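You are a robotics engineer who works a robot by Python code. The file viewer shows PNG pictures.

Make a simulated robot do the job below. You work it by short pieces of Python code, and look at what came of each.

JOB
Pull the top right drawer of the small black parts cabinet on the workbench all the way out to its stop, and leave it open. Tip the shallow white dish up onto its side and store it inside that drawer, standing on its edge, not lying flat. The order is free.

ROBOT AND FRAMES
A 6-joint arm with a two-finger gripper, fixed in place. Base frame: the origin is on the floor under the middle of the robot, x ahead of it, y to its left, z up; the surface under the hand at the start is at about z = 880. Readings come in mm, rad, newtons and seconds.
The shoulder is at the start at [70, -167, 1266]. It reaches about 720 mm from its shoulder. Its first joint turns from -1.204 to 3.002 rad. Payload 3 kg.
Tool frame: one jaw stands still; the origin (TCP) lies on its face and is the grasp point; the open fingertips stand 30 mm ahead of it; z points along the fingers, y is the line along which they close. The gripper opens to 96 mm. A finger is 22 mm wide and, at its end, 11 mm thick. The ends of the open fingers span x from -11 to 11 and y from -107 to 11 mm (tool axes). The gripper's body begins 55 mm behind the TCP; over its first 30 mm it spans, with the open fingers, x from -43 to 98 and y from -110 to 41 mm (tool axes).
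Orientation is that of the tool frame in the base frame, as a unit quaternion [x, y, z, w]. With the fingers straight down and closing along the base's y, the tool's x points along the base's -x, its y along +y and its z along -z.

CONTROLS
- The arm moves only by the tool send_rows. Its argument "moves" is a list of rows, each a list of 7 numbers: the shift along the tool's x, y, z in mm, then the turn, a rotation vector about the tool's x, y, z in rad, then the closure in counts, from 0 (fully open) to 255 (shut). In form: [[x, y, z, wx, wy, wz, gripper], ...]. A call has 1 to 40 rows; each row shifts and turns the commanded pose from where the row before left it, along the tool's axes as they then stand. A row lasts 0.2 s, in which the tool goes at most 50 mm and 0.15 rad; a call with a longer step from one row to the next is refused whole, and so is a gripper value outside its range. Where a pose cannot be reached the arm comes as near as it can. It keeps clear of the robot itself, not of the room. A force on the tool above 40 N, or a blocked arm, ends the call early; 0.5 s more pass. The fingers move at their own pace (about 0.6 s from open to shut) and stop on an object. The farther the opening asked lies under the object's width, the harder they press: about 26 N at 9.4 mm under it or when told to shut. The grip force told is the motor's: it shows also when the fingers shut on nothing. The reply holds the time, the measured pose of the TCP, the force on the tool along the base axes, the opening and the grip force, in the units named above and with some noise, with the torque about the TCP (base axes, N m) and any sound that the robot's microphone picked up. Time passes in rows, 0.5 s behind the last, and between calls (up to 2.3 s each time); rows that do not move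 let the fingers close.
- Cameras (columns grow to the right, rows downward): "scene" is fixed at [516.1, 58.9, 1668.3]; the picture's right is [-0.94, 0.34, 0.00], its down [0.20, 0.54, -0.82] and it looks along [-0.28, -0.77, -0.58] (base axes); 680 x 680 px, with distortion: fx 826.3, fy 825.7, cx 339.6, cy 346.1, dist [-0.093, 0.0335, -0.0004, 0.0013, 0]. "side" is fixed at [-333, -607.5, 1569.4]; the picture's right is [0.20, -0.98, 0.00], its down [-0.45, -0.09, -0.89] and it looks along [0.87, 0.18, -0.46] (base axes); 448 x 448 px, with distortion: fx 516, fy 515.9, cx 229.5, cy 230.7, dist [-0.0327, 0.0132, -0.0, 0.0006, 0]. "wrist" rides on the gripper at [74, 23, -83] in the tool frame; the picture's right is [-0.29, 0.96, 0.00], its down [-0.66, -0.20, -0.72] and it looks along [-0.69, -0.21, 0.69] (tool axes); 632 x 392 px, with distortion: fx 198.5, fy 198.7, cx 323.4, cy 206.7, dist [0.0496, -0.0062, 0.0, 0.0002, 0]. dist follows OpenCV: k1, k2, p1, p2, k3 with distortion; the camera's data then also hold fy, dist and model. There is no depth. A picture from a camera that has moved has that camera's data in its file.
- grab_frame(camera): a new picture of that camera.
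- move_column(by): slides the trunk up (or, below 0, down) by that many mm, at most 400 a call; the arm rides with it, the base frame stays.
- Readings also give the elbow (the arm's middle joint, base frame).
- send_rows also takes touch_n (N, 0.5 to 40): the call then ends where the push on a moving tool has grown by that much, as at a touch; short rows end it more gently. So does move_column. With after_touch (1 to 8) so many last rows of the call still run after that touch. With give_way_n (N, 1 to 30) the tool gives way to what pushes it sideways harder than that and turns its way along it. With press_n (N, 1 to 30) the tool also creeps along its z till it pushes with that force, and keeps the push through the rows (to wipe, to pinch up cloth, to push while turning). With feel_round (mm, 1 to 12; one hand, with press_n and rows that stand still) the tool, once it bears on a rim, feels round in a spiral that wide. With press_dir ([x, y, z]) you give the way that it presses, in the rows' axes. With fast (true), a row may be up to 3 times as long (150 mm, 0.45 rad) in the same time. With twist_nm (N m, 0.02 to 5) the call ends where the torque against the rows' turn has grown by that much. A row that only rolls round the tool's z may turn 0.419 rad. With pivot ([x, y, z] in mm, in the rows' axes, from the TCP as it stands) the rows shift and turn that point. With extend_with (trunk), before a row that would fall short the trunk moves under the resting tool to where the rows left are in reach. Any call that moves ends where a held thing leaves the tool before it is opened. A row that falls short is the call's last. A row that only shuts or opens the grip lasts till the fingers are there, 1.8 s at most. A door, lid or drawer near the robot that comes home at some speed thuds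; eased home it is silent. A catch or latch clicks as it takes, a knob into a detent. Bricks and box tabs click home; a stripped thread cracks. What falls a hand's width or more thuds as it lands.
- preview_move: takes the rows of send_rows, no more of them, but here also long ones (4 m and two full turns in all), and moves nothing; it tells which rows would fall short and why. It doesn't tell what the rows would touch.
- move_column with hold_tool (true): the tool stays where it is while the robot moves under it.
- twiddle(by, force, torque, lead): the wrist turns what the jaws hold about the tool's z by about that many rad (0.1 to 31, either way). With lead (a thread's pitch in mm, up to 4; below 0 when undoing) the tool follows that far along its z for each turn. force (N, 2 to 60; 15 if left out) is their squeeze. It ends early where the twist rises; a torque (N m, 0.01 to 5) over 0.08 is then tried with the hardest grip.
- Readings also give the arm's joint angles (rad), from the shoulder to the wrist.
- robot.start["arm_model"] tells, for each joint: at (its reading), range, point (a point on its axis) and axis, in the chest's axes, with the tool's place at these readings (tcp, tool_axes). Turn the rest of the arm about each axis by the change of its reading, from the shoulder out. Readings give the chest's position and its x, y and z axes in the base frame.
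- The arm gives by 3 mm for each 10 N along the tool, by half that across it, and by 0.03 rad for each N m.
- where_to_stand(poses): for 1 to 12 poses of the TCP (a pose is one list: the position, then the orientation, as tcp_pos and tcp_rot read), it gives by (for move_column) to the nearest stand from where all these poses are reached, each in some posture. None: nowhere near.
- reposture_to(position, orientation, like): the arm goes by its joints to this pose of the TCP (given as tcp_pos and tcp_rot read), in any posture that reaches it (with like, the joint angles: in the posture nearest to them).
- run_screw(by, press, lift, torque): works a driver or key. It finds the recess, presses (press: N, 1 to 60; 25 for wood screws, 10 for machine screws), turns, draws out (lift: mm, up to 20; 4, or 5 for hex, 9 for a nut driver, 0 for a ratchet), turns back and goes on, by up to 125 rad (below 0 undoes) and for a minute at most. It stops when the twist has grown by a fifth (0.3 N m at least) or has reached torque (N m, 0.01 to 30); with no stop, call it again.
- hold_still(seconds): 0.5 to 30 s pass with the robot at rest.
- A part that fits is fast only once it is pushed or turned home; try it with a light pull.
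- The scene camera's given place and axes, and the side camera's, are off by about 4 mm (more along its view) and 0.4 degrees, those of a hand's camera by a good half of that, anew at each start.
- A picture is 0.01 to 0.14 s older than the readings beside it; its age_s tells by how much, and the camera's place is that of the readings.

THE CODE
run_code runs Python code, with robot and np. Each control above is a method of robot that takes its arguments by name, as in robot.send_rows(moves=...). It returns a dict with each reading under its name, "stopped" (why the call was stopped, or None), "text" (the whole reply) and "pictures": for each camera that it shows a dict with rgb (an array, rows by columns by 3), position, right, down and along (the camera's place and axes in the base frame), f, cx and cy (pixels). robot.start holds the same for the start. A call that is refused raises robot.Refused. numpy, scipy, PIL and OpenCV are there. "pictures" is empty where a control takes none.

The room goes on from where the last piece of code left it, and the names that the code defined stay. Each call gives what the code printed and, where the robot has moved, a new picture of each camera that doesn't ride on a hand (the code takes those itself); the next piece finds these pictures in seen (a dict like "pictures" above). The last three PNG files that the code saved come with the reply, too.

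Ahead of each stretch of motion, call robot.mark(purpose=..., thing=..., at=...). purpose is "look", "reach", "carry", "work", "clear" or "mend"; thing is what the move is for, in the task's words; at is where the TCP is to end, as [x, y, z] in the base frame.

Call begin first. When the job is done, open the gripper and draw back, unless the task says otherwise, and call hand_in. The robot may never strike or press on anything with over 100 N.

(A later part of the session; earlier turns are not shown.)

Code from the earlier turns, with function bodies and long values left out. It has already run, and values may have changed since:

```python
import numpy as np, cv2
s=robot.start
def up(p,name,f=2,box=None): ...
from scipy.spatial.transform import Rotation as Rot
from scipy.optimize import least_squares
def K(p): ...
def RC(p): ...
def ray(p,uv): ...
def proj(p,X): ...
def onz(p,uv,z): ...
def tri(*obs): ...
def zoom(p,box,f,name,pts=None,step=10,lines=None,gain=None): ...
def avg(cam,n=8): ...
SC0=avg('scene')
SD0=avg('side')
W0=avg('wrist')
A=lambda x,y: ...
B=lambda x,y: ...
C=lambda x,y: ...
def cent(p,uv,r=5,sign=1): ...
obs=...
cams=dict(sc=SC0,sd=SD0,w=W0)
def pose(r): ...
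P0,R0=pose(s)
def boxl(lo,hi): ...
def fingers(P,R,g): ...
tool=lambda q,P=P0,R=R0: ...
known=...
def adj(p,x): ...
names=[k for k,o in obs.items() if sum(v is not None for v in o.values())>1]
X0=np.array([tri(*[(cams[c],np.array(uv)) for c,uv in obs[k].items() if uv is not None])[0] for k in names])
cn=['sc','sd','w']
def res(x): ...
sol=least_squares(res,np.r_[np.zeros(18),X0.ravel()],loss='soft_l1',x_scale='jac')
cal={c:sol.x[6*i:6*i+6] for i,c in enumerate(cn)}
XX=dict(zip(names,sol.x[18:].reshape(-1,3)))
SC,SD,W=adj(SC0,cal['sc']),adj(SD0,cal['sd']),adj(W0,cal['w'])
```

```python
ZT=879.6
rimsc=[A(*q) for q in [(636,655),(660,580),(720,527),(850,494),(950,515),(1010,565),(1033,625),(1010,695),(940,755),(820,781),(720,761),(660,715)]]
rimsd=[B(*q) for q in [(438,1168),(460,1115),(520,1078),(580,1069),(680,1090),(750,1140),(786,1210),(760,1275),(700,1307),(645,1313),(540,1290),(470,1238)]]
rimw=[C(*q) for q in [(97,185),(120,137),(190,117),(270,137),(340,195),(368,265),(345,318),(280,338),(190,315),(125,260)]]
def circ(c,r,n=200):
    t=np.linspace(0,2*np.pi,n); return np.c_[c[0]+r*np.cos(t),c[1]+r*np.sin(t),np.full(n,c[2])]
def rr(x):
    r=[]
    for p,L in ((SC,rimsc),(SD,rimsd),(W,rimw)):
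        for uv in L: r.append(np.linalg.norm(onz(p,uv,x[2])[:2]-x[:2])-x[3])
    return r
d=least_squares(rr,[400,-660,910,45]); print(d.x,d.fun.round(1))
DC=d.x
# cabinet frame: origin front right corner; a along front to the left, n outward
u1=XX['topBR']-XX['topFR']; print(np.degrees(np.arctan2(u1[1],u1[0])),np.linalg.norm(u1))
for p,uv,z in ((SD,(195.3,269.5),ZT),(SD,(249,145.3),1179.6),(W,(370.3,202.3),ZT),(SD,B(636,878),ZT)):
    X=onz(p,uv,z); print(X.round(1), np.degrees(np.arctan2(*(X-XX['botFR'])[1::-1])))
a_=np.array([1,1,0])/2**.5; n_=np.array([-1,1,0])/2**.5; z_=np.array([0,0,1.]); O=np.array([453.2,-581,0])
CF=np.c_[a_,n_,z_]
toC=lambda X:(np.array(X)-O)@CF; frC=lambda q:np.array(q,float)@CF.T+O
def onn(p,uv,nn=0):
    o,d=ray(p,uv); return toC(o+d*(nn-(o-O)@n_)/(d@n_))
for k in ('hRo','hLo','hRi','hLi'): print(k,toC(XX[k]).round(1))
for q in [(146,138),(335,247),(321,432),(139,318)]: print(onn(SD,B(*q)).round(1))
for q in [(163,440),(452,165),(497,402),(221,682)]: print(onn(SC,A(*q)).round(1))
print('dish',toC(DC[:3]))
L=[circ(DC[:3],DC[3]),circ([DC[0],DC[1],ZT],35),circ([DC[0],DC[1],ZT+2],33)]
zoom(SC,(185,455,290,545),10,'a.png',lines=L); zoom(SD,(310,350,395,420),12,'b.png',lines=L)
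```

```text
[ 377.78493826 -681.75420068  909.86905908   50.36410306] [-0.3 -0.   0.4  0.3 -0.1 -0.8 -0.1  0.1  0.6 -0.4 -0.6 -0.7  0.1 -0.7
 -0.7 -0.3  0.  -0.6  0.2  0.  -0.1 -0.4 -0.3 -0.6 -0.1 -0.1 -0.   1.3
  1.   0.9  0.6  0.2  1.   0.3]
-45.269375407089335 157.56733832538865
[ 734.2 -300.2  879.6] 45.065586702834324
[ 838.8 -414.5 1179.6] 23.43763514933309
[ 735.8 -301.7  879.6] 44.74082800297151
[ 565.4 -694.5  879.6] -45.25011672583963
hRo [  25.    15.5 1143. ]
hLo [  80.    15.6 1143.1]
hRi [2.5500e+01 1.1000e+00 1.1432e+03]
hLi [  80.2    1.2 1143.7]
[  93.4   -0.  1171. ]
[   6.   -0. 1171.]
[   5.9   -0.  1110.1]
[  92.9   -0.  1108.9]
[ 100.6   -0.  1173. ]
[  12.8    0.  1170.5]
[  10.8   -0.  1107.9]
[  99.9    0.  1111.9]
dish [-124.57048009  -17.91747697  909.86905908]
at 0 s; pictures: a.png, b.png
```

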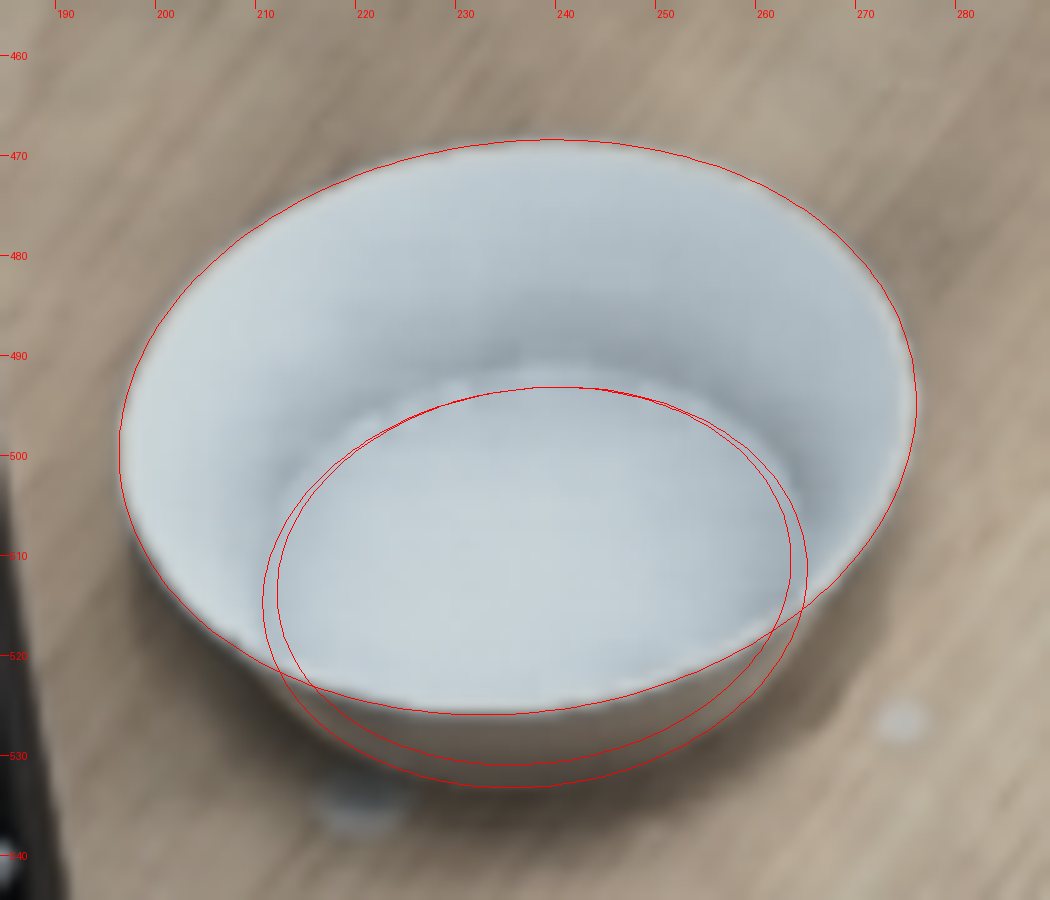

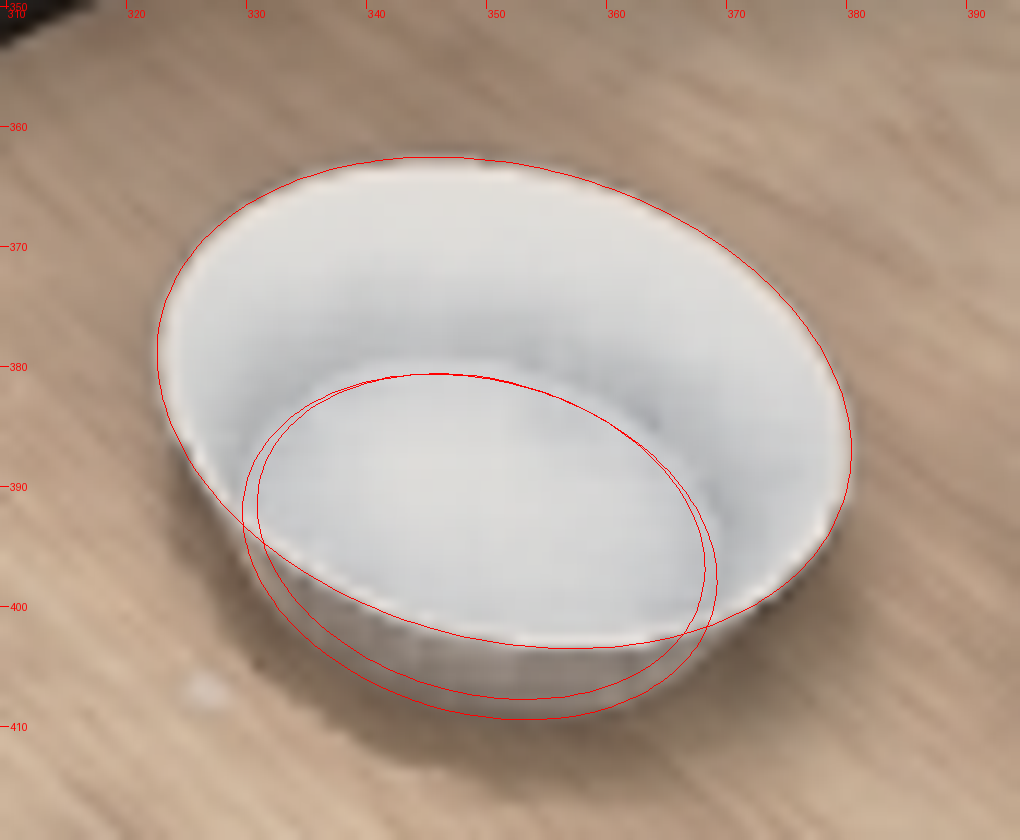

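```python
print('lamp elbow',tri((SC,np.array((163,235))),(W,np.array((87.5,244)))))
print('lamp basejoint',tri((SC,np.array((208,377))),(W,np.array((146.5,171)))))
print('lamp switch',tri((SC,np.array((241.5,378))),(W,np.array((132,151.5)))))
for uv in [(374,472),(416,403),(559,444),(530,525)]: print('scale',onz(SC,uv,895).round(),toC(onz(SC,uv,895)).round())
for uv in [(645,263),(514,679),(210,345),(292,266)]: print('edge',onz(SC,uv,ZT).round(),toC(onz(SC,uv,ZT)).round())
zoom(SC,(270,120,420,275),6,'a.png'); zoom(SD,(370,220,448,340),7,'b.png'); zoom(W,(0,150,110,270),7,'c.png')
```

```text
lamp elbow (array([ 393.4, -952.1, 1149.8]), [array([-0. , -0.1]), array([-0.,  0.])])
lamp basejoint (array([ 359.4, -917.3,  926.9]), [array([-0.3, -0.8]), array([ 0.4, -0.3])])
lamp switch (array([ 307. , -926.8,  902.5]), [array([0.1, 0.3]), array([-0.2,  0.1])])
scale [ 191. -677.  895.] [-253.  117.  895.]
scale [  78. -791.  895.] [-414.  117.  895.]
scale [ -72. -640.  895.] [-413.  330.  895.]
scale [  44. -522.  895.] [-248.  331.  895.]
edge [ -532. -1047.   880.] [-1026.   367.   880.]
edge [ 164. -347.  880.] [-39. 370. 880.]
edge [  327. -1062.   880.] [-429. -251.  880.]
edge [  121. -1266.   880.] [-720. -249.  880.]
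at 0 s; pictures: a.png, b.png, c.png
```

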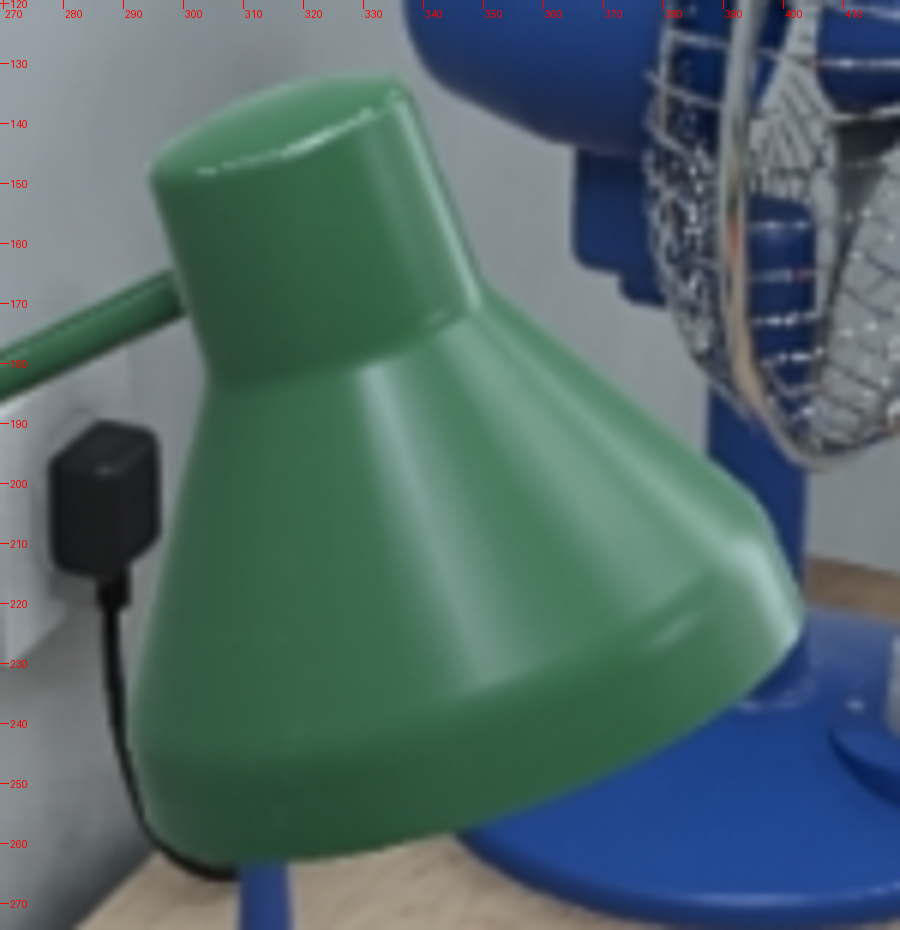

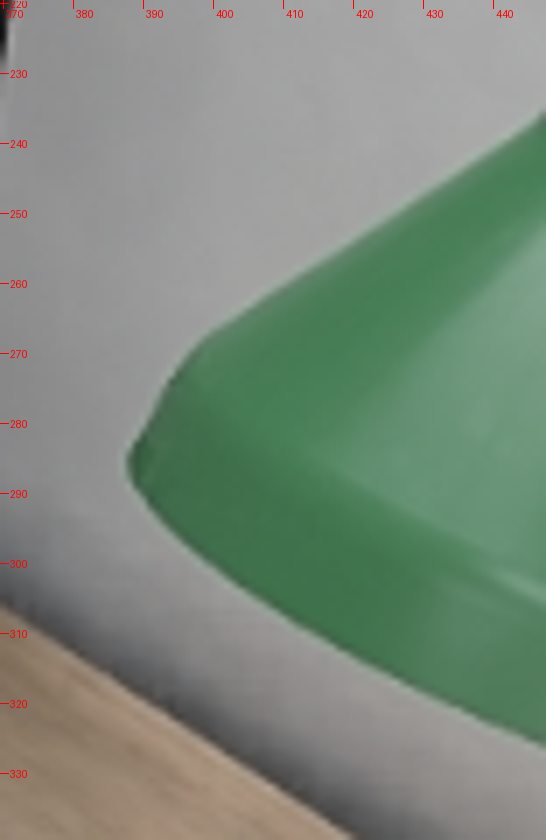

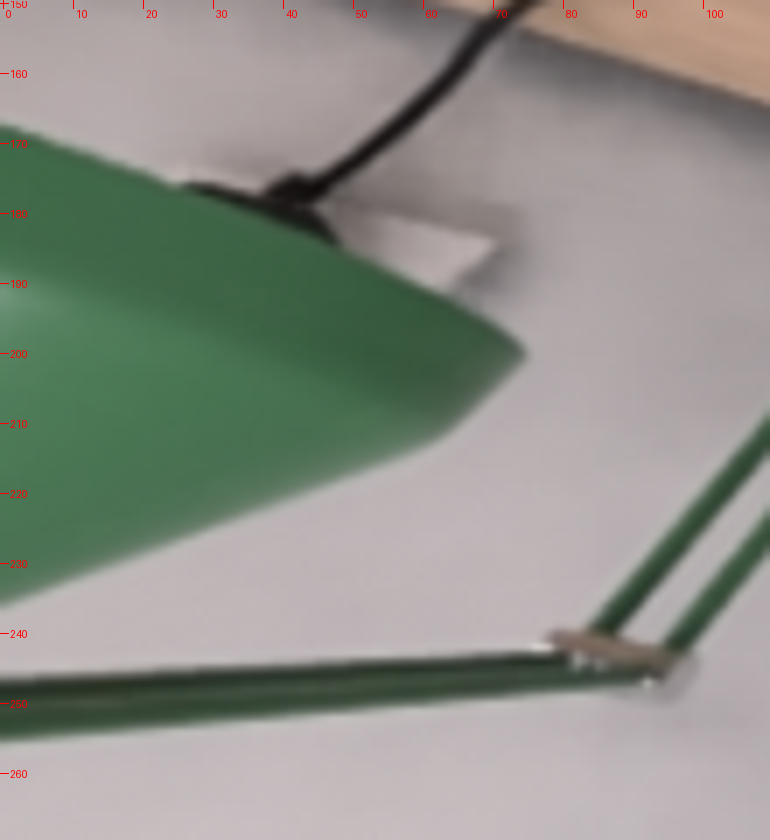

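```python
lsc=[(270+x/6-.5,120+y/6-.5) for x,y in [(803,625),(740,695),(600,780),(450,832),(300,860),(200,862),(150,835)]]
lsd=[(370+x/7-.5,220+y/7-.5) for x,y in [(127,465),(170,532),(280,615),(420,690),(540,743)]]
lw=[(x/7-.5,150+y/7-.5) for x,y in [(3,125),(180,188),(350,250),(480,312),(527,354)]]
def lc(x,n=1500):
    R=Rot.from_rotvec([x[3],x[4],0]).as_matrix(); return circ([0,0,0],x[5],n)@R.T+x[:3]
def lr(x):
    r=[]
    for p,L in ((SC,lsc),(SD,lsd),(W,lw)):
        X=lc(x)-p['position']; X/=np.linalg.norm(X,axis=1)[:,None]
        for uv in L: r.append(np.linalg.norm(X-ray(p,uv)[1],axis=1).min()*600)
    return r
l=least_squares(lr,[240,-700,1220,-.3,-.2,65],diff_step=1e-3,x_scale=[10,10,10,.1,.1,5]); print(l.x,l.cost,toC(l.x[:3]))
l=least_squares(lr,[240,-700,1220,.3,.2,65],diff_step=1e-3,x_scale=[10,10,10,.1,.1,5]); print(l.x,l.cost,toC(l.x[:3]))
am=s['arm_model']; q0=np.array(am['at']); PT=np.array(am['point']); AX=np.array(am['axis']); RG=np.array(am['range'])
T0p=np.array(am['tcp']); T0R=np.array(am['tool_axes']).T
CH=np.array(s['chest position']); CHR=np.array(s['chest axes']).T
J=[0,1,3,4,5,6]
def fk(q,dz=0,full=False):
    R=np.eye(3);t=np.zeros(3);pts=[];axs=[]
    for i in range(7):
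        pts.append(R@PT[i]+t); axs.append(R@AX[i])
        if i==2: continue
        Ri=Rot.from_rotvec(AX[i]/np.linalg.norm(AX[i])*(q[i]-q0[i])).as_matrix()
        t=t+R@(PT[i]-Ri@PT[i]); R=R@Ri
    c=CH+[0,0,dz]
    P=CHR@(R@T0p+t)+c; Rt=CHR@R@T0R
    if full: return P,Rt,np.array(pts)@CHR.T+c,np.array(axs)@CHR.T
    return P,Rt
def ik(P,R,q,dz=0,it=60,lim=True):
    q=np.array(q,float)
    for k in range(it):
        p,r,pts,axs=fk(q,dz,True)
        e=np.r_[(P-p)/300,Rot.from_matrix(R@r.T).as_rotvec()]
        if np.linalg.norm(e)<1e-4: break
        Jm=np.array([np.r_[np.cross(axs[i],p-pts[i])/300,axs[i]] for i in J]).T
        dq=Jm.T@np.linalg.solve(Jm@Jm.T+1e-3*np.eye(6),e); dq*=min(1,.4/np.abs(dq).max())
        q[J]+=dq
        if lim: q=np.clip(q,RG[:,0],RG[:,1])
    return q,np.linalg.norm(e)
def allik(P,R,dz=0,n=25):
    rs=np.random.RandomState(0);out=[]
    for k in range(n):
        q,e=ik(P,R,q0 if k==0 else RG[:,0]+rs.rand(7)*(RG[:,1]-RG[:,0]),dz,40)
        if e<1e-3 and all(np.abs(q-o).max()>.05 for o in out): out.append(q)
    return out
print(fk(q0,0,True)[0],fk(q0,0,True)[2].round(),toC(fk(q0,0,True)[2]).round())
def Ryz(y,z):
    y=np.array(y,float);z=np.array(z,float);z/=np.linalg.norm(z);y=y-z*(y@z);y/=np.linalg.norm(y);return np.c_[np.cross(y,z),y,z]
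np.set_printoptions(suppress=True,precision=2,linewidth=160)
for sg in (-1,1):
  for dz in (-150,0,90):
    for nn in (33,160):
        for q in allik(frC([52.5,nn,1143]),Ryz(sg*z_,-n_),dz): print('pull',sg,dz,nn,q,toC(fk(q,dz,True)[2][3]).round())
```

```text
[ 2.20499899e+02 -7.35416587e+02  1.20429661e+03  4.82935269e-01
  2.57814236e-01  7.93316278e+01] 35.047355844223915 [-273.73283513   55.3548041  1204.2966051 ]
[ 2.01277054e+02 -7.55690346e+02  1.20825711e+03  2.67049811e-01
  2.62135651e-01  6.80719391e+01] 1.019055930526683 [-301.66115158   54.61169548 1208.2571088 ]
[ 239.37064 -333.97616 1338.60164] [[  69. -102. 1266.]
 [  69. -167. 1266.]
 [  36. -218. 1315.]
 [ -20. -338. 1446.]
 [  57. -330. 1487.]
 [ 239. -334. 1529.]
 [ 239. -334. 1474.]] [[  67.  610. 1266.]
 [  22.  564. 1266.]
 [ -39.  552. 1315.]
 [-163.  506. 1446.]
 [-103.  457. 1487.]
 [  24.  326. 1529.]
 [  24.  326. 1474.]]
pull -1 0 33 [-0.25  1.13  0.    1.71 -0.62 -0.93  0.24] [-147.  398. 1150.]
pull -1 0 33 [-0.62  1.58  0.    1.74 -0.47 -1.11  0.7 ] [-147.  362. 1253.]
pull -1 90 33 [-0.13  0.79  0.    1.42 -1.04 -0.71  0.37] [-109.  430. 1170.]
pull -1 90 160 [-0.6   0.84  0.    1.94 -1.04 -1.11  0.38] [-171.  480. 1196.]
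pull -1 90 160 [-0.63  1.4   0.    2.26  2.59  1.53 -2.77] [-164.  384. 1304.]
pull 1 0 33 [-0.25  1.13  0.    1.71 -0.62 -0.93 -2.9 ] [-147.  398. 1150.]
pull 1 0 33 [-0.62  1.58  0.    1.74 -0.47 -1.11 -2.44] [-147.  362. 1253.]
pull 1 90 33 [-0.17  1.1   0.    1.75  2.59  0.95  0.1 ] [-139.  394. 1234.]
pull 1 90 33 [-0.13  0.79  0.    1.42 -1.04 -0.71 -2.77] [-109.  430. 1170.]
pull 1 90 160 [-0.63  1.4   0.    2.26  2.59  1.53  0.37] [-164.  384. 1304.]
pull 1 90 160 [-0.6   0.84  0.    1.94 -1.04 -1.1  -2.76] [-171.  480. 1196.]
at 0 s; pictures: none, as the robot has not moved
```

```python
from scipy.spatial.transform import Slerp
def ik(P,R,q,dz=0,it=60,lim=True):
    q=np.array(q,float)
    for k in range(it):
        p,r,pts,axs=fk(q,dz,True)
        e=np.r_[(P-p)/300,Rot.from_matrix(R@r.T).as_rotvec()]
        if np.linalg.norm(e)<1e-4: break
        Jm=np.array([np.r_[np.cross(axs[i],p-pts[i])/300,axs[i]] for i in J]).T
        dq=Jm.T@np.linalg.solve(Jm@Jm.T+(1e-6+.05*e@e)*np.eye(6),e); dq*=min(1,.3/np.abs(dq).max())
        q[J]+=dq
        if lim: q=np.clip(q,RG[:,0],RG[:,1])
    return q,np.linalg.norm(e)
BETA=np.arctan2(15,30)
def Rh(th): return Ryz(a_,-np.cos(th)*z_-np.sin(th)*n_)
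def hpose(th,nn=3.5,aa=81,zz=1139):
    R=Rh(th); return frC([aa,nn,zz])-R@np.array([-11,0,30]),R
def dgrip(base,d,r,depth=22,gap=0):
    # base: centre of the dish's underside; d its axis; r radial direction of the grip
    z=-np.cos(BETA)*d-np.sin(BETA)*r; y=np.cos(BETA)*r-np.sin(BETA)*d
    rim=base+30*d+50*r
    return rim+z*(depth-30)+y*gap,Ryz(y,z)
def track(keys,q,dz,n=6,pr=True):
    for (nm0,P0_,R0_),(nm,P1,R1) in zip(keys,keys[1:]):
        sl=Slerp([0,1],Rot.from_matrix([R0_,R1]));em=0;sm=9
        for t in np.linspace(0,1,n+1)[1:]:
            q,e=ik(P0_+(P1-P0_)*t,sl(t).as_matrix(),q,dz);em=max(em,e)
            p,r,pts,axs=fk(q,dz,True); sm=min(sm,np.linalg.svd(np.array([np.r_[np.cross(axs[i],pts[5]-pts[i])/300,axs[i]] for i in J]))[1][-1])
        if pr: print(f'{nm:8s}',q[J],'err %.3f sv %.2f'%(em,sm),'elb',toC(pts[3]).round(),'wr',toC(pts[5]).round())
    return q
DB=np.array([DC[0],DC[1],ZT])
rad=np.radians
for dz in (0,-100):
  for th in (15,25):
    print('dz',dz,'th',th)
    ph=rad(8); ps=rad(10)
    Pg,Rg=dgrip(DB,z_,np.cos(ps)*n_+np.sin(ps)*a_)
    Pp,Rp=dgrip(frC([96,57,1160]),-a_,np.cos(ph)*z_+np.sin(ph)*n_)
    keys=[('s',P0,R0),('h',*hpose(rad(th))),('pull',*hpose(rad(th),125)),('up',*hpose(rad(th),135,84,1200)),('over',Pg+[0,0,250],Rg),('grip',Pg,Rg),('lift',Pg+[0,0,250],Rg),('above',Pp+[0,0,90],Rp),('place',Pp,Rp)]
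    track(keys,q0,dz)
```

```text
dz 0 th 15
h        [-0.79  2.51  1.01  2.56 -1.04  0.5 ] err 0.000 sv 0.15 elb [  31.  335. 1395.] wr [  81.   71. 1349.]
pull     [-0.04  2.01  1.96  1.72 -1.27  1.21] err 0.000 sv 0.13 elb [-123.  374. 1377.] wr [  81.  193. 1349.]
up       [ 0.    2.25  1.9   1.99 -1.25  1.1 ] err 0.000 sv 0.14 elb [-104.  402. 1432.] wr [  84.  203. 1410.]
over     [ 0.46  1.37  1.38  1.   -1.66 -0.89] err 0.135 sv 0.04 elb [-127.  349. 1231.] wr [ -64.  107. 1344.]
grip     [-1.15  1.95  1.23  1.64 -0.19 -0.41] err 0.165 sv 0.02 elb [ -81.  322. 1280.] wr [ -92.  110. 1105.]
lift     [ 0.48  1.36  1.38  0.98 -1.68 -0.91] err 0.159 sv 0.02 elb [-124.  347. 1229.] wr [ -64.  107. 1344.]
above    [ 2.3   0.93  0.03  0.56 -1.79  0.05] err 0.294 sv 0.01 elb [ -57.  346. 1391.] wr [-141.   91. 1435.]
place    [ 2.21  1.01  0.03  0.58 -1.68 -0.15] err 0.541 sv 0.08 elb [ -69.  340. 1372.] wr [-167.   87. 1392.]
dz 0 th 25
h        [-0.55  2.36  1.43  2.04 -0.81  0.9 ] err 0.000 sv 0.10 elb [ -23.  348. 1411.] wr [  81.  107. 1334.]
pull     [ 0.11  1.69  2.14  1.33 -1.51  1.36] err 0.034 sv 0.06 elb [-146.  363. 1300.] wr [  92.  230. 1335.]
up       [ 0.2   1.93  2.11  1.56 -1.44  1.32] err 0.016 sv 0.01 elb [-146.  385. 1363.] wr [  84.  238. 1395.]
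over     [ 0.56  1.3   1.31  0.9  -1.72 -0.98] err 0.155 sv 0.03 elb [-114.  343. 1220.] wr [ -73.  101. 1342.]
grip     [-1.15  1.95  1.23  1.64 -0.19 -0.41] err 0.160 sv 0.02 elb [ -81.  322. 1280.] wr [ -92.  110. 1105.]
lift     [ 0.48  1.36  1.38  0.98 -1.68 -0.91] err 0.159 sv 0.02 elb [-124.  347. 1229.] wr [ -64.  107. 1344.]
above    [ 2.3   0.93  0.03  0.56 -1.79  0.05] err 0.294 sv 0.01 elb [ -57.  346. 1391.] wr [-141.   91. 1435.]
place    [ 2.21  1.01  0.03  0.58 -1.68 -0.15] err 0.541 sv 0.08 elb [ -69.  340. 1372.] wr [-167.   87. 1392.]
dz -100 th 15
h        [-0.86  2.57  0.53  2.72 -1.42  0.33] err 0.115 sv 0.07 elb [  51.  333. 1289.] wr [  63.   67. 1340.]
pull     [-0.04  2.4   1.74  2.18 -1.25  0.95] err 0.010 sv 0.16 elb [ -79.  415. 1359.] wr [  81.  193. 1349.]
up       [-0.05  2.57  1.56  2.39 -1.35  0.81] err 0.016 sv 0.25 elb [ -53.  437. 1385.] wr [  82.  201. 1407.]
over     [ 0.13  1.91  1.25  1.58 -1.42 -0.93] err 0.000 sv 0.12 elb [-142.  378. 1256.] wr [-100.  119. 1337.]
grip     [-0.48  1.64  1.41  1.34 -0.83 -0.59] err 0.157 sv 0.02 elb [-140.  356. 1170.] wr [ -67.  108. 1077.]
lift     [ 0.13  1.91  1.25  1.58 -1.42 -0.93] err 0.171 sv 0.01 elb [-142.  378. 1256.] wr [-100.  119. 1337.]
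above    [-0.33  2.29  0.47  2.86 -1.68  0.22] err 0.617 sv 0.02 elb [ -60.  367. 1320.] wr [-138.  125. 1413.]
place    [-0.32  2.14  0.68  2.86 -1.53  0.07] err 0.603 sv 0.05 elb [ -84.  358. 1292.] wr [-137.   95. 1324.]
dz -100 th 25
h        [-0.49  2.51  1.19  2.32 -1.04  0.65] err 0.109 sv 0.19 elb [  -0.  367. 1340.] wr [  81.  107. 1334.]
pull     [ 0.14  2.2   1.98  1.8  -1.28  1.2 ] err 0.000 sv 0.18 elb [-124.  411. 1324.] wr [  81.  228. 1334.]
up       [ 0.12  2.49  1.83  2.12 -1.23  1.02] err 0.000 sv 0.20 elb [ -89.  450. 1376.] wr [  84.  238. 1395.]
over     [ 0.13  1.91  1.25  1.58 -1.42 -0.93] err 0.000 sv 0.12 elb [-142.  378. 1256.] wr [-100.  119. 1337.]
grip     [-0.43  1.6   1.41  1.31 -0.88 -0.61] err 0.168 sv 0.02 elb [-144.  359. 1162.] wr [ -67.  109. 1078.]
lift     [ 0.13  1.91  1.25  1.58 -1.42 -0.93] err 0.167 sv 0.01 elb [-142.  378. 1256.] wr [-100.  119. 1337.]
above    [-0.33  2.29  0.47  2.86 -1.68  0.22] err 0.617 sv 0.02 elb [ -60.  367. 1320.] wr [-138.  125. 1413.]
place    [-0.32  2.14  0.68  2.86 -1.53  0.07] err 0.603 sv 0.05 elb [ -84.  358. 1292.] wr [-137.   95. 1324.]
at 0 s; pictures: none, as the robot has not moved
```

```python
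import time
t0=time.time()
def rodr(a,t):
    a=a/np.linalg.norm(a);Kx=np.array([[0,-a[2],a[1]],[a[2],0,-a[0]],[-a[1],a[0],0]]);return np.eye(3)+np.sin(t)*Kx+(1-np.cos(t))*Kx@Kx
KX=[np.zeros((3,3)) if i==2 else np.cross(np.eye(3),AX[i]/np.linalg.norm(AX[i])) for i in range(7)]; KX2=[k@k for k in KX]; I3=np.eye(3)
def fk(q,dz=0,full=False):
    R=I3;t=np.zeros(3);pts=np.zeros((7,3));axs=np.zeros((7,3))
    for i in range(7):
        pts[i]=R@PT[i]+t; axs[i]=R@AX[i]
        if i==2: continue
        d=q[i]-q0[i]; R=R@(I3+np.sin(d)*KX[i]+(1-np.cos(d))*KX2[i]); t=pts[i]-R@PT[i]
    c=CH+[0,0,dz]
    P=CHR@(R@T0p+t)+c; Rt=CHR@R@T0R
    if full: return P,Rt,pts@CHR.T+c,axs@CHR.T
    return P,Rt
def ik(P,R,q,dz=0,it=40,lim=True):
    q=np.array(q,float)
    for k in range(it):
        p,r,pts,axs=fk(q,dz,True)
        e=np.r_[(P-p)/300,cv2.Rodrigues(R@r.T)[0][:,0]]
        if e@e<1e-8: break
        Jm=np.c_[np.cross(axs[J],p-pts[J])/300,axs[J]].T
        dq=Jm.T@np.linalg.solve(Jm@Jm.T+(1e-6+.05*e@e)*np.eye(6),e); dq*=min(1,.4/np.abs(dq).max())
        q[J]+=dq
        if lim: q=np.clip(q,RG[:,0],RG[:,1])
    return q,np.linalg.norm(e)
def info(q,dz):
    p,r,pts,axs=fk(q,dz,True); sv=np.linalg.svd(np.cross(axs[J[:3]],pts[5]-pts[J[:3]])/300)[1][-1]
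    return f"{q[J]} sv {sv:.2f} elb {toC(pts[3]).round()} wr {toC(pts[5]).round()}"
for dz in (90,0,-200,-300,-400):
    for ps in (-40,-10,20):
        Pg,Rg=dgrip(DB,z_,np.cos(rad(ps))*n_+np.sin(rad(ps))*a_)
        for q in allik(Pg,Rg,dz,12): print('pick',dz,ps,info(q,dz))
print(time.time()-t0)
for dz in (90,0,-100,-200):
  for opt,(aa,d) in enumerate(((96,-a_),(10,a_))):
    for ph in (0,20,40):
        Pp,Rp=dgrip(frC([aa,57,1160]),d,np.cos(rad(ph))*z_+np.sin(rad(ph))*n_)
        for q in allik(Pp,Rp,dz,12): print('place',opt+1,dz,ph,info(q,dz))
print(time.time()-t0)
```

```text
pick 0 -10 [-0.12  1.19  1.06  1.22 -0.82 -1.42] sv 0.14 elb [-140.  381. 1165.] wr [-149.  119. 1087.]
pick 0 -10 [ 0.08  1.16  0.5  -1.62  0.84  1.06] sv 0.13 elb [-123.  369. 1163.] wr [-149.  118. 1087.]
pick 0 20 [ 0.09  0.99  1.1   0.66 -1.08 -0.71] sv 0.21 elb [-105.  381. 1125.] wr [ -77.  112. 1087.]
pick 0 20 [ 0.18  1.13  0.72 -2.2   0.95  2.02] sv 0.19 elb [-113.  363. 1161.] wr [ -77.  112. 1087.]
pick -200 -40 [ 0.78  1.32  0.7   1.15 -1.56 -2.32] sv 0.05 elb [-112.  338. 1039.] wr [-213.   88. 1087.]
pick -200 -40 [ 1.58  1.14  0.16  0.4  -1.5  -2.61] sv 0.03 elb [ -71.  319. 1094.] wr [-213.   88. 1087.]
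pick -300 -10 [ 0.3   1.7   0.72 -1.59  1.42  1.3 ] sv 0.07 elb [-151.  369. 1008.] wr [-149.  118. 1087.]
pick -300 -10 [ 0.81  1.5   0.75 -2.1   1.61  1.26] sv 0.07 elb [-141.  357.  974.] wr [-149.  118. 1087.]
pick -300 20 [ 0.17  1.73  1.37  1.33 -1.48 -0.66] sv 0.11 elb [-147.  367. 1012.] wr [ -77.  112. 1087.]
pick -300 20 [-0.04  1.89  0.86 -1.5   1.32  2.03] sv 0.17 elb [-133.  366. 1046.] wr [ -77.  112. 1087.]
pick -300 20 [ 0.83  1.2   1.26  0.61 -1.88 -0.97] sv 0.15 elb [-88. 328. 921.] wr [ -77.  112. 1087.]
pick -400 -10 [-0.14  2.15  0.8   2.12 -1.38 -1.61] sv 0.12 elb [-101.  375. 1003.] wr [-148.  119. 1087.]
pick -400 -10 [-0.41  2.07  0.19 -0.79  1.53  1.05] sv 0.04 elb [-88. 348. 969.] wr [-149.  118. 1087.]
pick -400 -10 [ 2.04  0.9   0.37 -0.23 -1.78 -1.99] sv 0.07 elb [-30. 325. 964.] wr [-148.  119. 1087.]
pick -400 20 [-0.17  2.2   1.02  1.91 -1.37 -0.87] sv 0.19 elb [ -90.  376. 1013.] wr [ -77.  112. 1087.]
pick -400 20 [-0.32  2.15  0.48 -1.1   1.44  1.8 ] sv 0.15 elb [-83. 359. 995.] wr [ -77.  112. 1087.]
pick -400 20 [ 1.74  0.83  0.64 -0.27 -1.87 -1.42] sv 0.16 elb [  6. 307. 924.] wr [ -77.  112. 1087.]
0.8608345985412598
place 1 90 0 [ 0.73  1.15  0.8   1.89 -1.64  0.27] sv 0.11 elb [ -84.  330. 1295.] wr [-111.   57. 1299.]
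place 1 90 20 [-0.12  1.36  0.94 -0.48  1.19  2.68] sv 0.05 elb [-145.  368. 1298.] wr [-111.  104. 1290.]
place 2 90 40 [ 0.76  0.33  0.96 -1.01 -1.89 -2.46] sv 0.34 elb [  95.  369. 1194.] wr [ 217.  146. 1266.]
place 1 0 0 [ 1.    1.17  0.85  1.76 -1.78  0.48] sv 0.12 elb [ -77.  322. 1233.] wr [-111.   57. 1299.]
place 1 0 0 [-1.07  2.16  0.24 -2.44 -1.74 -0.03] sv 0.05 elb [ -33.  310. 1311.] wr [-111.   57. 1299.]
place 2 0 40 [ 0.92  0.36  1.02 -1.1  -1.95 -2.69] sv 0.37 elb [ 106.  349. 1139.] wr [ 217.  146. 1266.]
place 1 -100 20 [ 0.88  1.39  1.21  1.98 -1.56  0.47] sv 0.12 elb [-123.  344. 1157.] wr [-111.  104. 1290.]
place 1 -100 20 [-0.08  1.78  0.88 -0.25  1.35  2.93] sv 0.15 elb [-138.  360. 1217.] wr [-111.  104. 1290.]
place 2 -100 40 [ 1.2   0.36  0.92 -1.23 -1.94 -2.88] sv 0.34 elb [ 126.  330. 1102.] wr [ 217.  146. 1266.]
place 1 -200 20 [-0.47  2.09  0.45  0.23  1.63  2.95] sv 0.06 elb [ -80.  344. 1170.] wr [-111.  104. 1290.]
place 1 -200 40 [ 0.27  2.04  1.15  2.81 -1.16 -0.05] sv 0.18 elb [-147.  403. 1189.] wr [-111.  146. 1266.]
place 1 -200 40 [ 0.21  1.82  0.96 -0.42  1.26  2.87] sv 0.18 elb [-149.  375. 1135.] wr [-111.  146. 1266.]
place 1 -200 40 [ 1.18  1.32  1.33  1.76 -1.61  0.41] sv 0.15 elb [-109.  335. 1067.] wr [-111.  146. 1266.]
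place 2 -200 40 [ 1.5   0.37  1.14  1.67  1.95 -0.29] sv 0.28 elb [ 128.  323. 1076.] wr [ 217.  146. 1266.]
place 2 -200 40 [ 1.57  0.32  0.6  -1.36 -1.89 -2.93] sv 0.23 elb [ 139.  330. 1094.] wr [ 217.  146. 1266.]
2.3298141956329346
at 0 s; pictures: none, as the robot has not moved
```

```python
def marg(q,dz):
    p,r,pts,axs=fk(q,dz,True); sv=np.linalg.svd(np.cross(axs[J[:3]],pts[5]-pts[J[:3]])/300)[1][-1]
    return sv,np.minimum(q-RG[:,0],RG[:,1]-q)[J].min()
qs=np.array([.27,2.04,0,1.15,2.7,-1.16,0])
for tau in (0,):
 for ph in (30,40,50,60,70):
  for dz in (-150,-200,-250,-300):
    Pp,Rp=dgrip(frC([96,57,1160]),-a_,np.cos(rad(ph))*z_+np.sin(rad(ph))*n_)
    o=[]
    for P in (Pp+[0,0,80],Pp,Pp-Rp[:,2]*45):
        q,e=ik(P,Rp,qs,dz); o.append((e,*marg(q,dz)))
    o=np.array(o); q,e=ik(Pp,Rp,qs,dz)
    print(ph,dz,'err',o[:,0],'sv',o[:,1],'lim',o[:,2],info(q,dz))
for ps in (0,10,20,30):
  for dz in (-300,-350,-400,-450):
    Pg,Rg=dgrip(DB,z_,np.cos(rad(ps))*n_+np.sin(rad(ps))*a_)
    q,e=ik(Pg,Rg,[-.17,2.2,0,1.02,1.91,-1.37,-.87],dz); print(ps,dz,round(e,3),info(q,dz))
```

```text
30 -150 err [0.45 0.   0.  ] sv [0.13 0.15 0.13] lim [0.   0.03 0.13] [ 0.18  1.99  1.11  2.83 -1.22  0.01] sv 0.15 elb [-142.  390. 1227.] wr [-111.  126. 1280.]
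30 -200 err [0.57 0.33 0.31] sv [0.06 0.17 0.13] lim [0. 0. 0.] [-0.04  2.21  0.83  2.86 -1.37 -0.06] sv 0.17 elb [-104.  391. 1221.] wr [-128.  132. 1294.]
30 -250 err [0.61 0.51 0.48] sv [0.04 0.1  0.06] lim [0. 0. 0.] [-0.17  2.34  0.56  2.86 -1.54 -0.01] sv 0.10 elb [ -72.  390. 1190.] wr [-136.  152. 1301.]
30 -300 err [0.64 0.59 0.53] sv [0.02 0.05 0.03] lim [0. 0. 0.] [-0.21  2.42  0.41  2.86 -1.62  0.06] sv 0.05 elb [ -53.  394. 1153.] wr [-135.  177. 1292.]
40 -150 err [0.21 0.11 0.15] sv [0.2  0.   0.04] lim [0.   0.68 0.61] [ 0.66  1.65  1.42  2.19 -1.16  0.25] sv 0.00 elb [-157.  373. 1150.] wr [ -89.  144. 1283.]
40 -200 err [0.46 0.   0.  ] sv [0.12 0.18 0.16] lim [0.   0.05 0.17] [ 0.27  2.04  1.15  2.81 -1.16 -0.05] sv 0.18 elb [-147.  403. 1189.] wr [-111.  146. 1266.]
40 -250 err [0.57 0.33 0.29] sv [0.05 0.17 0.14] lim [0. 0. 0.] [ 0.02  2.27  0.83  2.86 -1.33 -0.14] sv 0.17 elb [-104.  405. 1185.] wr [-128.  153. 1280.]
40 -300 err [0.61 0.52 0.48] sv [0.03 0.09 0.05] lim [0. 0. 0.] [-0.13  2.39  0.52  2.86 -1.52 -0.09] sv 0.09 elb [ -67.  401. 1153.] wr [-136.  175. 1285.]
50 -150 err [0.   0.18 0.21] sv [0.17 0.06 0.09] lim [0.2  0.86 0.57] [ 0.75  1.54  1.5   1.98 -1.15  0.24] sv 0.06 elb [-145.  360. 1128.] wr [ -70.  146. 1282.]
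50 -200 err [0.27 0.1  0.13] sv [0.2  0.04 0.05] lim [0.   0.79 0.61] [ 0.84  1.58  1.49  2.02 -1.22  0.27] sv 0.04 elb [-152.  367. 1088.] wr [ -92.  164. 1261.]
50 -250 err [0.5  0.03 0.  ] sv [0.1  0.21 0.19] lim [0.  0.  0.1] [ 0.28  2.13  1.13  2.86 -1.12 -0.17] sv 0.21 elb [-144.  416. 1158.] wr [-112.  163. 1250.]
50 -300 err [0.58 0.38 0.33] sv [0.04 0.17 0.14] lim [0. 0. 0.] [ 0.04  2.33  0.78  2.86 -1.32 -0.24] sv 0.17 elb [ -98.  416. 1148.] wr [-131.  174. 1264.]
60 -150 err [0.11 0.23 0.26] sv [0.   0.06 0.  ] lim [0.83 0.86 0.7 ] [ 0.7   1.54  1.49  2.   -1.06  0.06] sv 0.06 elb [-145.  360. 1128.] wr [ -66.  141. 1271.]
60 -200 err [0.   0.17 0.21] sv [0.22 0.05 0.04] lim [0.03 0.88 0.71] [ 0.85  1.54  1.56  1.91 -1.13  0.2 ] sv 0.05 elb [-147.  362. 1082.] wr [ -74.  170. 1263.]
60 -250 err [0.35 0.   0.1 ] sv [0.19 0.04 0.03] lim [0.   0.65 0.71] [ 0.78  1.73  1.45  2.21 -1.13  0.06] sv 0.04 elb [-169.  388. 1066.] wr [-111.  177. 1229.]
60 -300 err [0.55 0.16 0.01] sv [0.08 0.23 0.21] lim [0. 0. 0.] [ 0.25  2.23  1.06  2.86 -1.1  -0.33] sv 0.23 elb [-134.  426. 1128.] wr [-118.  178. 1235.]
70 -150 err [0.17 0.26 0.32] sv [0.02 0.02 0.04] lim [0.9  0.62 0.74] [ 0.57  1.64  1.43  2.25 -0.91 -0.29] sv 0.02 elb [-154.  370. 1146.] wr [ -73.  133. 1256.]
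70 -200 err [0.02 0.22 0.27] sv [0.05 0.05 0.05] lim [0.68 0.94 0.77] [ 0.8   1.55  1.56  1.92 -1.03  0.04] sv 0.05 elb [-147.  362. 1081.] wr [ -68.  164. 1253.]
70 -250 err [0.16 0.14 0.18] sv [0.23 0.01 0.02] lim [0.   0.9  0.77] [ 0.88  1.61  1.57  1.96 -1.05  0.07] sv 0.01 elb [-158.  373. 1044.] wr [ -87.  188. 1234.]
70 -300 err [0.46 0.   0.  ] sv [0.16 0.2  0.12] lim [0.   0.17 0.49] [ 0.49  2.05  1.31  2.69 -0.96 -0.32] sv 0.20 elb [-167.  424. 1086.] wr [-111.  187. 1207.]
0 -300 0.083 [ 0.46  1.56  1.33  1.25 -1.63 -1.12] sv 0.02 elb [-146.  361.  976.] wr [-102.  118. 1096.]
0 -350 0.0 [ 0.21  1.86  1.2   1.58 -1.44 -1.17] sv 0.14 elb [-148.  378.  995.] wr [-124.  121. 1087.]
0 -400 0.0 [-0.06  2.13  0.96  1.96 -1.37 -1.31] sv 0.16 elb [-111.  381. 1002.] wr [-124.  121. 1087.]
0 -450 0.086 [-0.51  2.34  0.34  2.41 -1.51 -1.64] sv 0.00 elb [-31. 351. 962.] wr [-118.  124. 1086.]
10 -300 0.1 [ 0.66  1.38  1.33  0.93 -1.79 -1.02] sv 0.06 elb [-123.  345.  943.] wr [ -92.  119. 1094.]
10 -350 0.0 [ 0.13  1.91  1.25  1.58 -1.42 -0.93] sv 0.17 elb [-142.  378. 1006.] wr [-100.  119. 1087.]
10 -400 0.0 [-0.09  2.15  1.03  1.9  -1.37 -1.07] sv 0.19 elb [-106.  381. 1006.] wr [-100.  119. 1087.]
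10 -450 0.004 [-0.52  2.36  0.39  2.34 -1.5  -1.41] sv 0.01 elb [-26. 351. 964.] wr [-100.  119. 1087.]
20 -300 0.0 [ 0.17  1.73  1.37  1.33 -1.48 -0.66] sv 0.11 elb [-147.  367. 1012.] wr [ -77.  112. 1087.]
20 -350 0.0 [-0.01  2.    1.24  1.64 -1.38 -0.72] sv 0.20 elb [-127.  375. 1025.] wr [ -77.  112. 1087.]
20 -400 0.0 [-0.17  2.2   1.02  1.91 -1.37 -0.87] sv 0.19 elb [ -90.  376. 1013.] wr [ -77.  112. 1087.]
20 -450 0.008 [-0.58  2.39  0.38  2.31 -1.51 -1.21] sv 0.01 elb [-14. 347. 962.] wr [ -77.  113. 1087.]
30 -300 0.0 [-0.09  1.93  1.33  1.52 -1.36 -0.45] sv 0.19 elb [-127.  365. 1055.] wr [ -55.  102. 1087.]
30 -350 0.0 [-0.18  2.11  1.19  1.74 -1.34 -0.55] sv 0.22 elb [-102.  369. 1043.] wr [ -55.  102. 1087.]
30 -400 0.0 [-0.31  2.27  0.94  1.97 -1.38 -0.72] sv 0.18 elb [ -65.  368. 1019.] wr [ -55.  102. 1087.]
30 -450 0.074 [-0.64  2.43  0.37  2.3  -1.52 -1.03] sv 0.00 elb [  1. 344. 959.] wr [ -50.  107. 1085.]
at 0 s; pictures: none, as the robot has not moved
```

```python
for opt,(aa,d,qs,phs) in enumerate(((96,-a_,[.73,1.15,0,.8,1.89,-1.64,.27],(0,10,20,30,40,50)),(10,a_,[.76,.33,0,.96,-1.01,-1.89,-2.46],(30,40,50,60)))):
 for ph in phs:
  for dz in (90,0,-100,-150,-200,-250):
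    Pp,Rp=dgrip(frC([aa,57,1160]),d,np.cos(rad(ph))*z_+np.sin(rad(ph))*n_)
    o=[]
    for P in (Pp+[0,0,80],Pp,Pp-Rp[:,2]*45):
        q,e=ik(P,Rp,qs,dz); o.append((e,*marg(q,dz)))
    o=np.array(o); q,e=ik(Pp,Rp,qs,dz)
    if o[1,0]<.01: print(opt+1,ph,dz,'err',o[:,0],'sv',o[:,1],'lim',o[:,2],info(q,dz))
for ps in (0,10,20,30):
  for dz in (90,40,0,-50,-100):
    Pg,Rg=dgrip(DB,z_,np.cos(rad(ps))*n_+np.sin(rad(ps))*a_)
    q,e=ik(Pg,Rg,[.09,.99,0,1.1,.66,-1.08,-.71],dz)
    if e<.01: print(ps,dz,round(e,3),info(q,dz))
for th in (10,15,25,45,70,90):
  for dz in (90,0,-100):
    qs=[1,.8,0,1.2,.5,-1.5,1.5]
    for nn in (3,125):
        q,e=ik(*hpose(rad(th),nn),qs,dz); print('pull',th,dz,nn,round(e,3),info(q,dz))
```

```text
wr [ 217.  146. 1266.]
2 40 0 err [0. 0. 0.] sv [0.35 0.37 0.35] lim [0.06 0.06 0.02] [ 0.92  0.36  1.02 -1.1  -1.95 -2.69] sv 0.37 elb [ 106.  349. 1139.] wr [ 217.  146. 1266.]
2 40 -100 err [0. 0. 0.] sv [0.26 0.34 0.31] lim [0.06 0.07 0.03] [ 1.2   0.36  0.92 -1.23 -1.94 -2.88] sv 0.34 elb [ 126.  330. 1102.] wr [ 217.  146. 1266.]
2 40 -150 err [0. 0. 0.] sv [0.16 0.3  0.26] lim [0.11 0.07 0.05] [ 1.37  0.34  0.8  -1.29 -1.92 -2.93] sv 0.30 elb [ 134.  327. 1093.] wr [ 217.  146. 1266.]
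2 40 -200 err [0.26 0.   0.  ] sv [0.02 0.23 0.16] lim [0.   0.07 0.07] [ 1.57  0.32  0.6  -1.36 -1.89 -2.93] sv 0.23 elb [ 139.  330. 1094.] wr [ 217.  146. 1266.]
2 40 -250 err [0.35 0.   0.24] sv [0.02 0.07 0.02] lim [0.   0.13 0.  ] [ 1.9   0.29  0.16 -1.42 -1.85 -2.8 ] sv 0.07 elb [ 130.  348. 1122.] wr [ 217.  146. 1266.]
2 50 90 err [0. 0. 0.] sv [0.4  0.37 0.37] lim [0.09 0.14 0.1 ] [ 0.67  0.32  1.05 -1.06 -1.86 -2.31] sv 0.37 elb [  87.  381. 1177.] wr [ 217.  163. 1249.]
2 50 0 err [0. 0. 0.] sv [0.39 0.4  0.4 ] lim [0.09 0.09 0.06] [ 0.82  0.36  1.13 -1.13 -1.92 -2.55] sv 0.40 elb [  98.  359. 1119.] wr [ 217.  163. 1249.]
2 50 -100 err [0. 0. 0.] sv [0.33 0.38 0.37] lim [0.14 0.1  0.06] [ 1.09  0.36  1.07 -1.24 -1.91 -2.77] sv 0.38 elb [ 119.  336. 1076.] wr [ 217.  163. 1249.]
2 50 -150 err [0. 0. 0.] sv [0.27 0.36 0.33] lim [0.14 0.12 0.08] [ 1.25  0.35  0.97 -1.3  -1.88 -2.84] sv 0.36 elb [ 130.  329. 1064.] wr [ 217.  163. 1249.]
2 50 -200 err [0. 0. 0.] sv [0.14 0.31 0.28] lim [0.2  0.13 0.1 ] [ 1.43  0.33  0.83 -1.37 -1.86 -2.87] sv 0.31 elb [ 139.  328. 1059.] wr [ 217.  163. 1249.]
2 50 -250 err [0.31 0.   0.  ] sv [0.02 0.23 0.17] lim [0.   0.15 0.12] [ 1.65  0.3   0.59 -1.43 -1.83 -2.85] sv 0.23 elb [ 141.  334. 1064.] wr [ 217.  163. 1249.]
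2 60 90 err [0. 0. 0.] sv [0.42 0.39 0.39] lim [0.13 0.18 0.13] [ 0.59  0.31  1.1  -1.11 -1.83 -2.13] sv 0.39 elb [  79.  392. 1164.] wr [ 217.  177. 1229.]
2 60 0 err [0. 0. 0.] sv [0.42 0.42 0.42] lim [0.13 0.13 0.1 ] [ 0.74  0.35  1.21 -1.17 -1.88 -2.39] sv 0.42 elb [  89.  369. 1102.] wr [ 217.  177. 1229.]
2 60 -100 err [0. 0. 0.] sv [0.38 0.42 0.41] lim [0.18 0.14 0.1 ] [ 0.99  0.36  1.18 -1.26 -1.87 -2.63] sv 0.42 elb [ 112.  343. 1054.] wr [ 217.  177. 1229.]
2 60 -150 err [0. 0. 0.] sv [0.33 0.4  0.39] lim [0.21 0.16 0.12] [ 1.14  0.35  1.11 -1.32 -1.85 -2.71] sv 0.40 elb [ 124.  334. 1039.] wr [ 217.  177. 1229.]
2 60 -200 err [0. 0. 0.] sv [0.26 0.36 0.35] lim [0.24 0.19 0.14] [ 1.32  0.33  0.99 -1.38 -1.82 -2.77] sv 0.36 elb [ 136.  329. 1030.] wr [ 217.  177. 1229.]
2 60 -250 err [0. 0. 0.] sv [0.09 0.31 0.28] lim [0.18 0.22 0.16] [ 1.51  0.31  0.81 -1.44 -1.79 -2.78] sv 0.31 elb [ 143.  330. 1029.] wr [ 217.  177. 1229.]
0 40 0.0 [ 0.08  0.98  0.93  0.9  -0.85 -1.26] sv 0.16 elb [-106.  383. 1163.] wr [-124.  121. 1087.]
0 0 0.0 [-0.13  1.16  1.13  1.03 -0.86 -1.1 ] sv 0.16 elb [-139.  385. 1158.] wr [-124.  121. 1087.]
10 40 0.0 [ 0.12  0.93  0.94  0.72 -0.91 -1.01] sv 0.18 elb [ -95.  383. 1154.] wr [-100.  119. 1087.]
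10 0 0.0 [-0.05  1.09  1.15  0.84 -0.96 -0.87] sv 0.19 elb [-127.  385. 1142.] wr [-100.  119. 1087.]
10 -50 0.006 [-0.54  1.54  1.34  1.23 -0.73 -0.59] sv 0.01 elb [-150.  365. 1194.] wr [ -99.  118. 1086.]
20 40 0.0 [ 0.22  0.86  0.89  0.55 -0.98 -0.82] sv 0.18 elb [ -74.  378. 1146.] wr [ -77.  112. 1087.]
20 0 0.0 [ 0.09  0.99  1.1   0.66 -1.08 -0.71] sv 0.21 elb [-105.  381. 1125.] wr [ -77.  112. 1087.]
20 -50 0.0 [-0.07  1.2   1.29  0.85 -1.12 -0.58] sv 0.15 elb [-137.  377. 1119.] wr [ -77.  112. 1087.]
30 40 0.0 [ 0.37  0.79  0.77  0.38 -1.03 -0.67] sv 0.16 elb [ -45.  367. 1144.] wr [ -55.  102. 1087.]
30 0 0.0 [ 0.25  0.89  1.    0.48 -1.17 -0.6 ] sv 0.21 elb [ -75.  372. 1114.] wr [ -55.  102. 1087.]
30 -50 0.0 [ 0.16  1.04  1.19  0.62 -1.29 -0.52] sv 0.21 elb [-103.  370. 1088.] wr [ -55.  102. 1087.]
30 -100 0.0 [ 0.1   1.2   1.32  0.77 -1.36 -0.45] sv 0.15 elb [-125.  366. 1073.] wr [ -55.  102. 1087.]
pull 10 90 3 0.0 [ 1.12  0.61  0.74  0.21 -1.75  0.31] sv 0.17 elb [  62.  313. 1286.] wr [  81.   52. 1354.]
pull 10 90 125 0.0 [ 0.34  1.01  1.87  0.96 -1.97  1.  ] sv 0.24 elb [ -85.  356. 1234.] wr [  81.  174. 1354.]
pull 10 0 3 0.0 [ 1.45  0.57  0.54  0.03 -1.84  0.23] sv 0.12 elb [  78.  306. 1266.] wr [  81.   52. 1354.]
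pull 10 0 125 0.374 [ 0.72  0.93  1.83  0.94 -2.01  0.94] sv 0.29 elb [ -39.  328. 1165.] wr [  77.  178. 1362.]
pull 10 -100 3 0.092 [ 1.72  0.51  0.43 -0.14 -1.95  0.14] sv 0.09 elb [  88.  317. 1228.] wr [  88.   77. 1348.]
pull 10 -100 125 0.78 [ 1.33  0.58  1.47  0.19 -2.01  0.41] sv 0.39 elb [  75.  307. 1141.] wr [  75.  191. 1385.]
pull 15 90 3 0.0 [ 0.94  0.64  1.    0.29 -1.77  0.39] sv 0.25 elb [  43.  321. 1255.] wr [  81.   71. 1349.]
pull 15 90 125 0.0 [ 0.2   1.14  1.98  1.   -1.81  1.1 ] sv 0.16 elb [-113.  361. 1255.] wr [  81.  193. 1349.]
pull 15 0 3 0.0 [ 1.24  0.61  0.88  0.14 -1.91  0.29] sv 0.23 elb [  66.  308. 1222.] wr [  81.   71. 1349.]
pull 15 0 125 0.234 [ 0.6   1.01  1.93  0.97 -2.01  1.01] sv 0.24 elb [ -64.  335. 1166.] wr [  80.  194. 1352.]
pull 15 -100 3 0.005 [ 1.71  0.52  0.47 -0.14 -1.89  0.17] sv 0.11 elb [  86.  315. 1224.] wr [  84.   77. 1347.]
pull 15 -100 125 0.777 [ 1.23  0.63  1.65  0.32 -2.01  0.51] sv 0.40 elb [  59.  307. 1122.] wr [  72.  212. 1376.]
pull 25 90 3 0.0 [ 0.69  0.71  1.32  0.36 -1.69  0.53] sv 0.33 elb [   6.  339. 1219.] wr [  81.  106. 1334.]
pull 25 90 125 0.081 [-0.17  1.57  2.16  1.09 -1.37  1.44] sv 0.07 elb [-145.  360. 1351.] wr [  97.  232. 1333.]
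pull 25 0 3 0.0 [ 0.97  0.68  1.27  0.26 -1.89  0.42] sv 0.32 elb [  35.  318. 1172.] wr [  81.  106. 1334.]
pull 25 0 125 0.07 [ 0.23  1.46  2.14  1.19 -1.72  1.3 ] sv 0.00 elb [-140.  356. 1245.] wr [  87.  230. 1332.]
pull 25 -100 3 0.0 [ 1.4   0.57  0.98 -0.01 -1.97  0.23] sv 0.27 elb [  78.  307. 1155.] wr [  81.  106. 1334.]
pull 25 -100 125 0.618 [ 1.    0.82  1.95  0.65 -2.01  0.79] sv 0.30 elb [   3.  312. 1091.] wr [  68.  244. 1347.]
pull 45 90 3 0.0 [ 0.28  0.8   1.66  0.24 -1.37  0.81] sv 0.33 elb [ -57.  377. 1188.] wr [  81.  166. 1287.]
pull 45 90 125 0.129 [-0.3   1.22  2.3   0.4  -1.48  1.47] sv 0.02 elb [-153.  390. 1263.] wr [  99.  294. 1286.]
pull 45 0 3 0.0 [ 0.51  0.85  1.71  0.32 -1.61  0.71] sv 0.31 elb [ -41.  348. 1128.] wr [  81.  166. 1287.]
pull 45 0 125 0.165 [ 0.21  0.89  2.32  0.41 -2.01  1.09] sv 0.11 elb [ -79.  377. 1109.] wr [ 112.  294. 1283.]
pull 45 -100 3 0.0 [ 0.94  0.72  1.57  0.17 -1.85  0.45] sv 0.37 elb [  24.  318. 1071.] wr [  81.  166. 1287.]
pull 45 -100 125 0.082 [ 0.49  1.27  2.28  0.82 -1.99  1.18] sv 0.02 elb [-112.  344. 1110.] wr [  87.  288. 1289.]
pull 70 90 3 0.0 [ 0.01  0.72  1.64 -0.35 -0.91  1.2 ] sv 0.36 elb [ -80.  422. 1159.] wr [  81.  214. 1204.]
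pull 70 90 125 0.0 [-0.42  0.75  2.13 -0.51 -1.19  1.41] sv 0.17 elb [-143.  475. 1170.] wr [  81.  336. 1204.]
pull 70 0 3 0.0 [ 0.07  0.94  1.84 -0.09 -1.15  1.13] sv 0.21 elb [-101.  388. 1113.] wr [  81.  214. 1204.]
pull 70 0 125 0.103 [-0.35  1.13  2.38 -0.17 -1.51  1.47] sv 0.04 elb [-155.  406. 1150.] wr [ 100.  342. 1203.]
pull 70 -100 3 0.0 [ 0.35  1.    1.91  0.11 -1.37  0.92] sv 0.17 elb [ -82.  355. 1043.] wr [  81.  214. 1204.]
pull 70 -100 125 0.13 [ 0.3   0.69  2.4  -0.14 -1.89  0.74] sv 0.09 elb [-37. 386. 981.] wr [ 107.  343. 1203.]
pull 90 90 3 0.0 [-0.02  0.65  1.34 -1.16 -0.67  1.9 ] sv 0.41 elb [ -75.  435. 1147.] wr [  81.  223. 1128.]
pull 90 90 125 0.0 [-0.42  0.59  1.84 -1.16 -0.95  1.81] sv 0.37 elb [-127.  506. 1146.] wr [  81.  345. 1128.]
pull 90 0 3 0.0 [-0.03  0.82  1.64 -0.74 -0.84  1.55] sv 0.32 elb [ -99.  413. 1086.] wr [  81.  223. 1128.]
pull 90 0 125 0.0 [-0.51  1.    2.15 -0.78 -1.27  1.72] sv 0.08 elb [-166.  440. 1128.] wr [  81.  345. 1128.]
pull 90 -100 3 0.0 [ 0.05  1.06  1.84 -0.38 -1.03  1.36] sv 0.14 elb [-116.  379. 1039.] wr [  81.  223. 1128.]
pull 90 -100 125 0.108 [-0.23  1.13  2.37 -0.48 -1.48  1.43] sv 0.04 elb [-146.  396. 1051.] wr [ 105.  352. 1129.]
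at 0 s; pictures: none, as the robot has not moved
```

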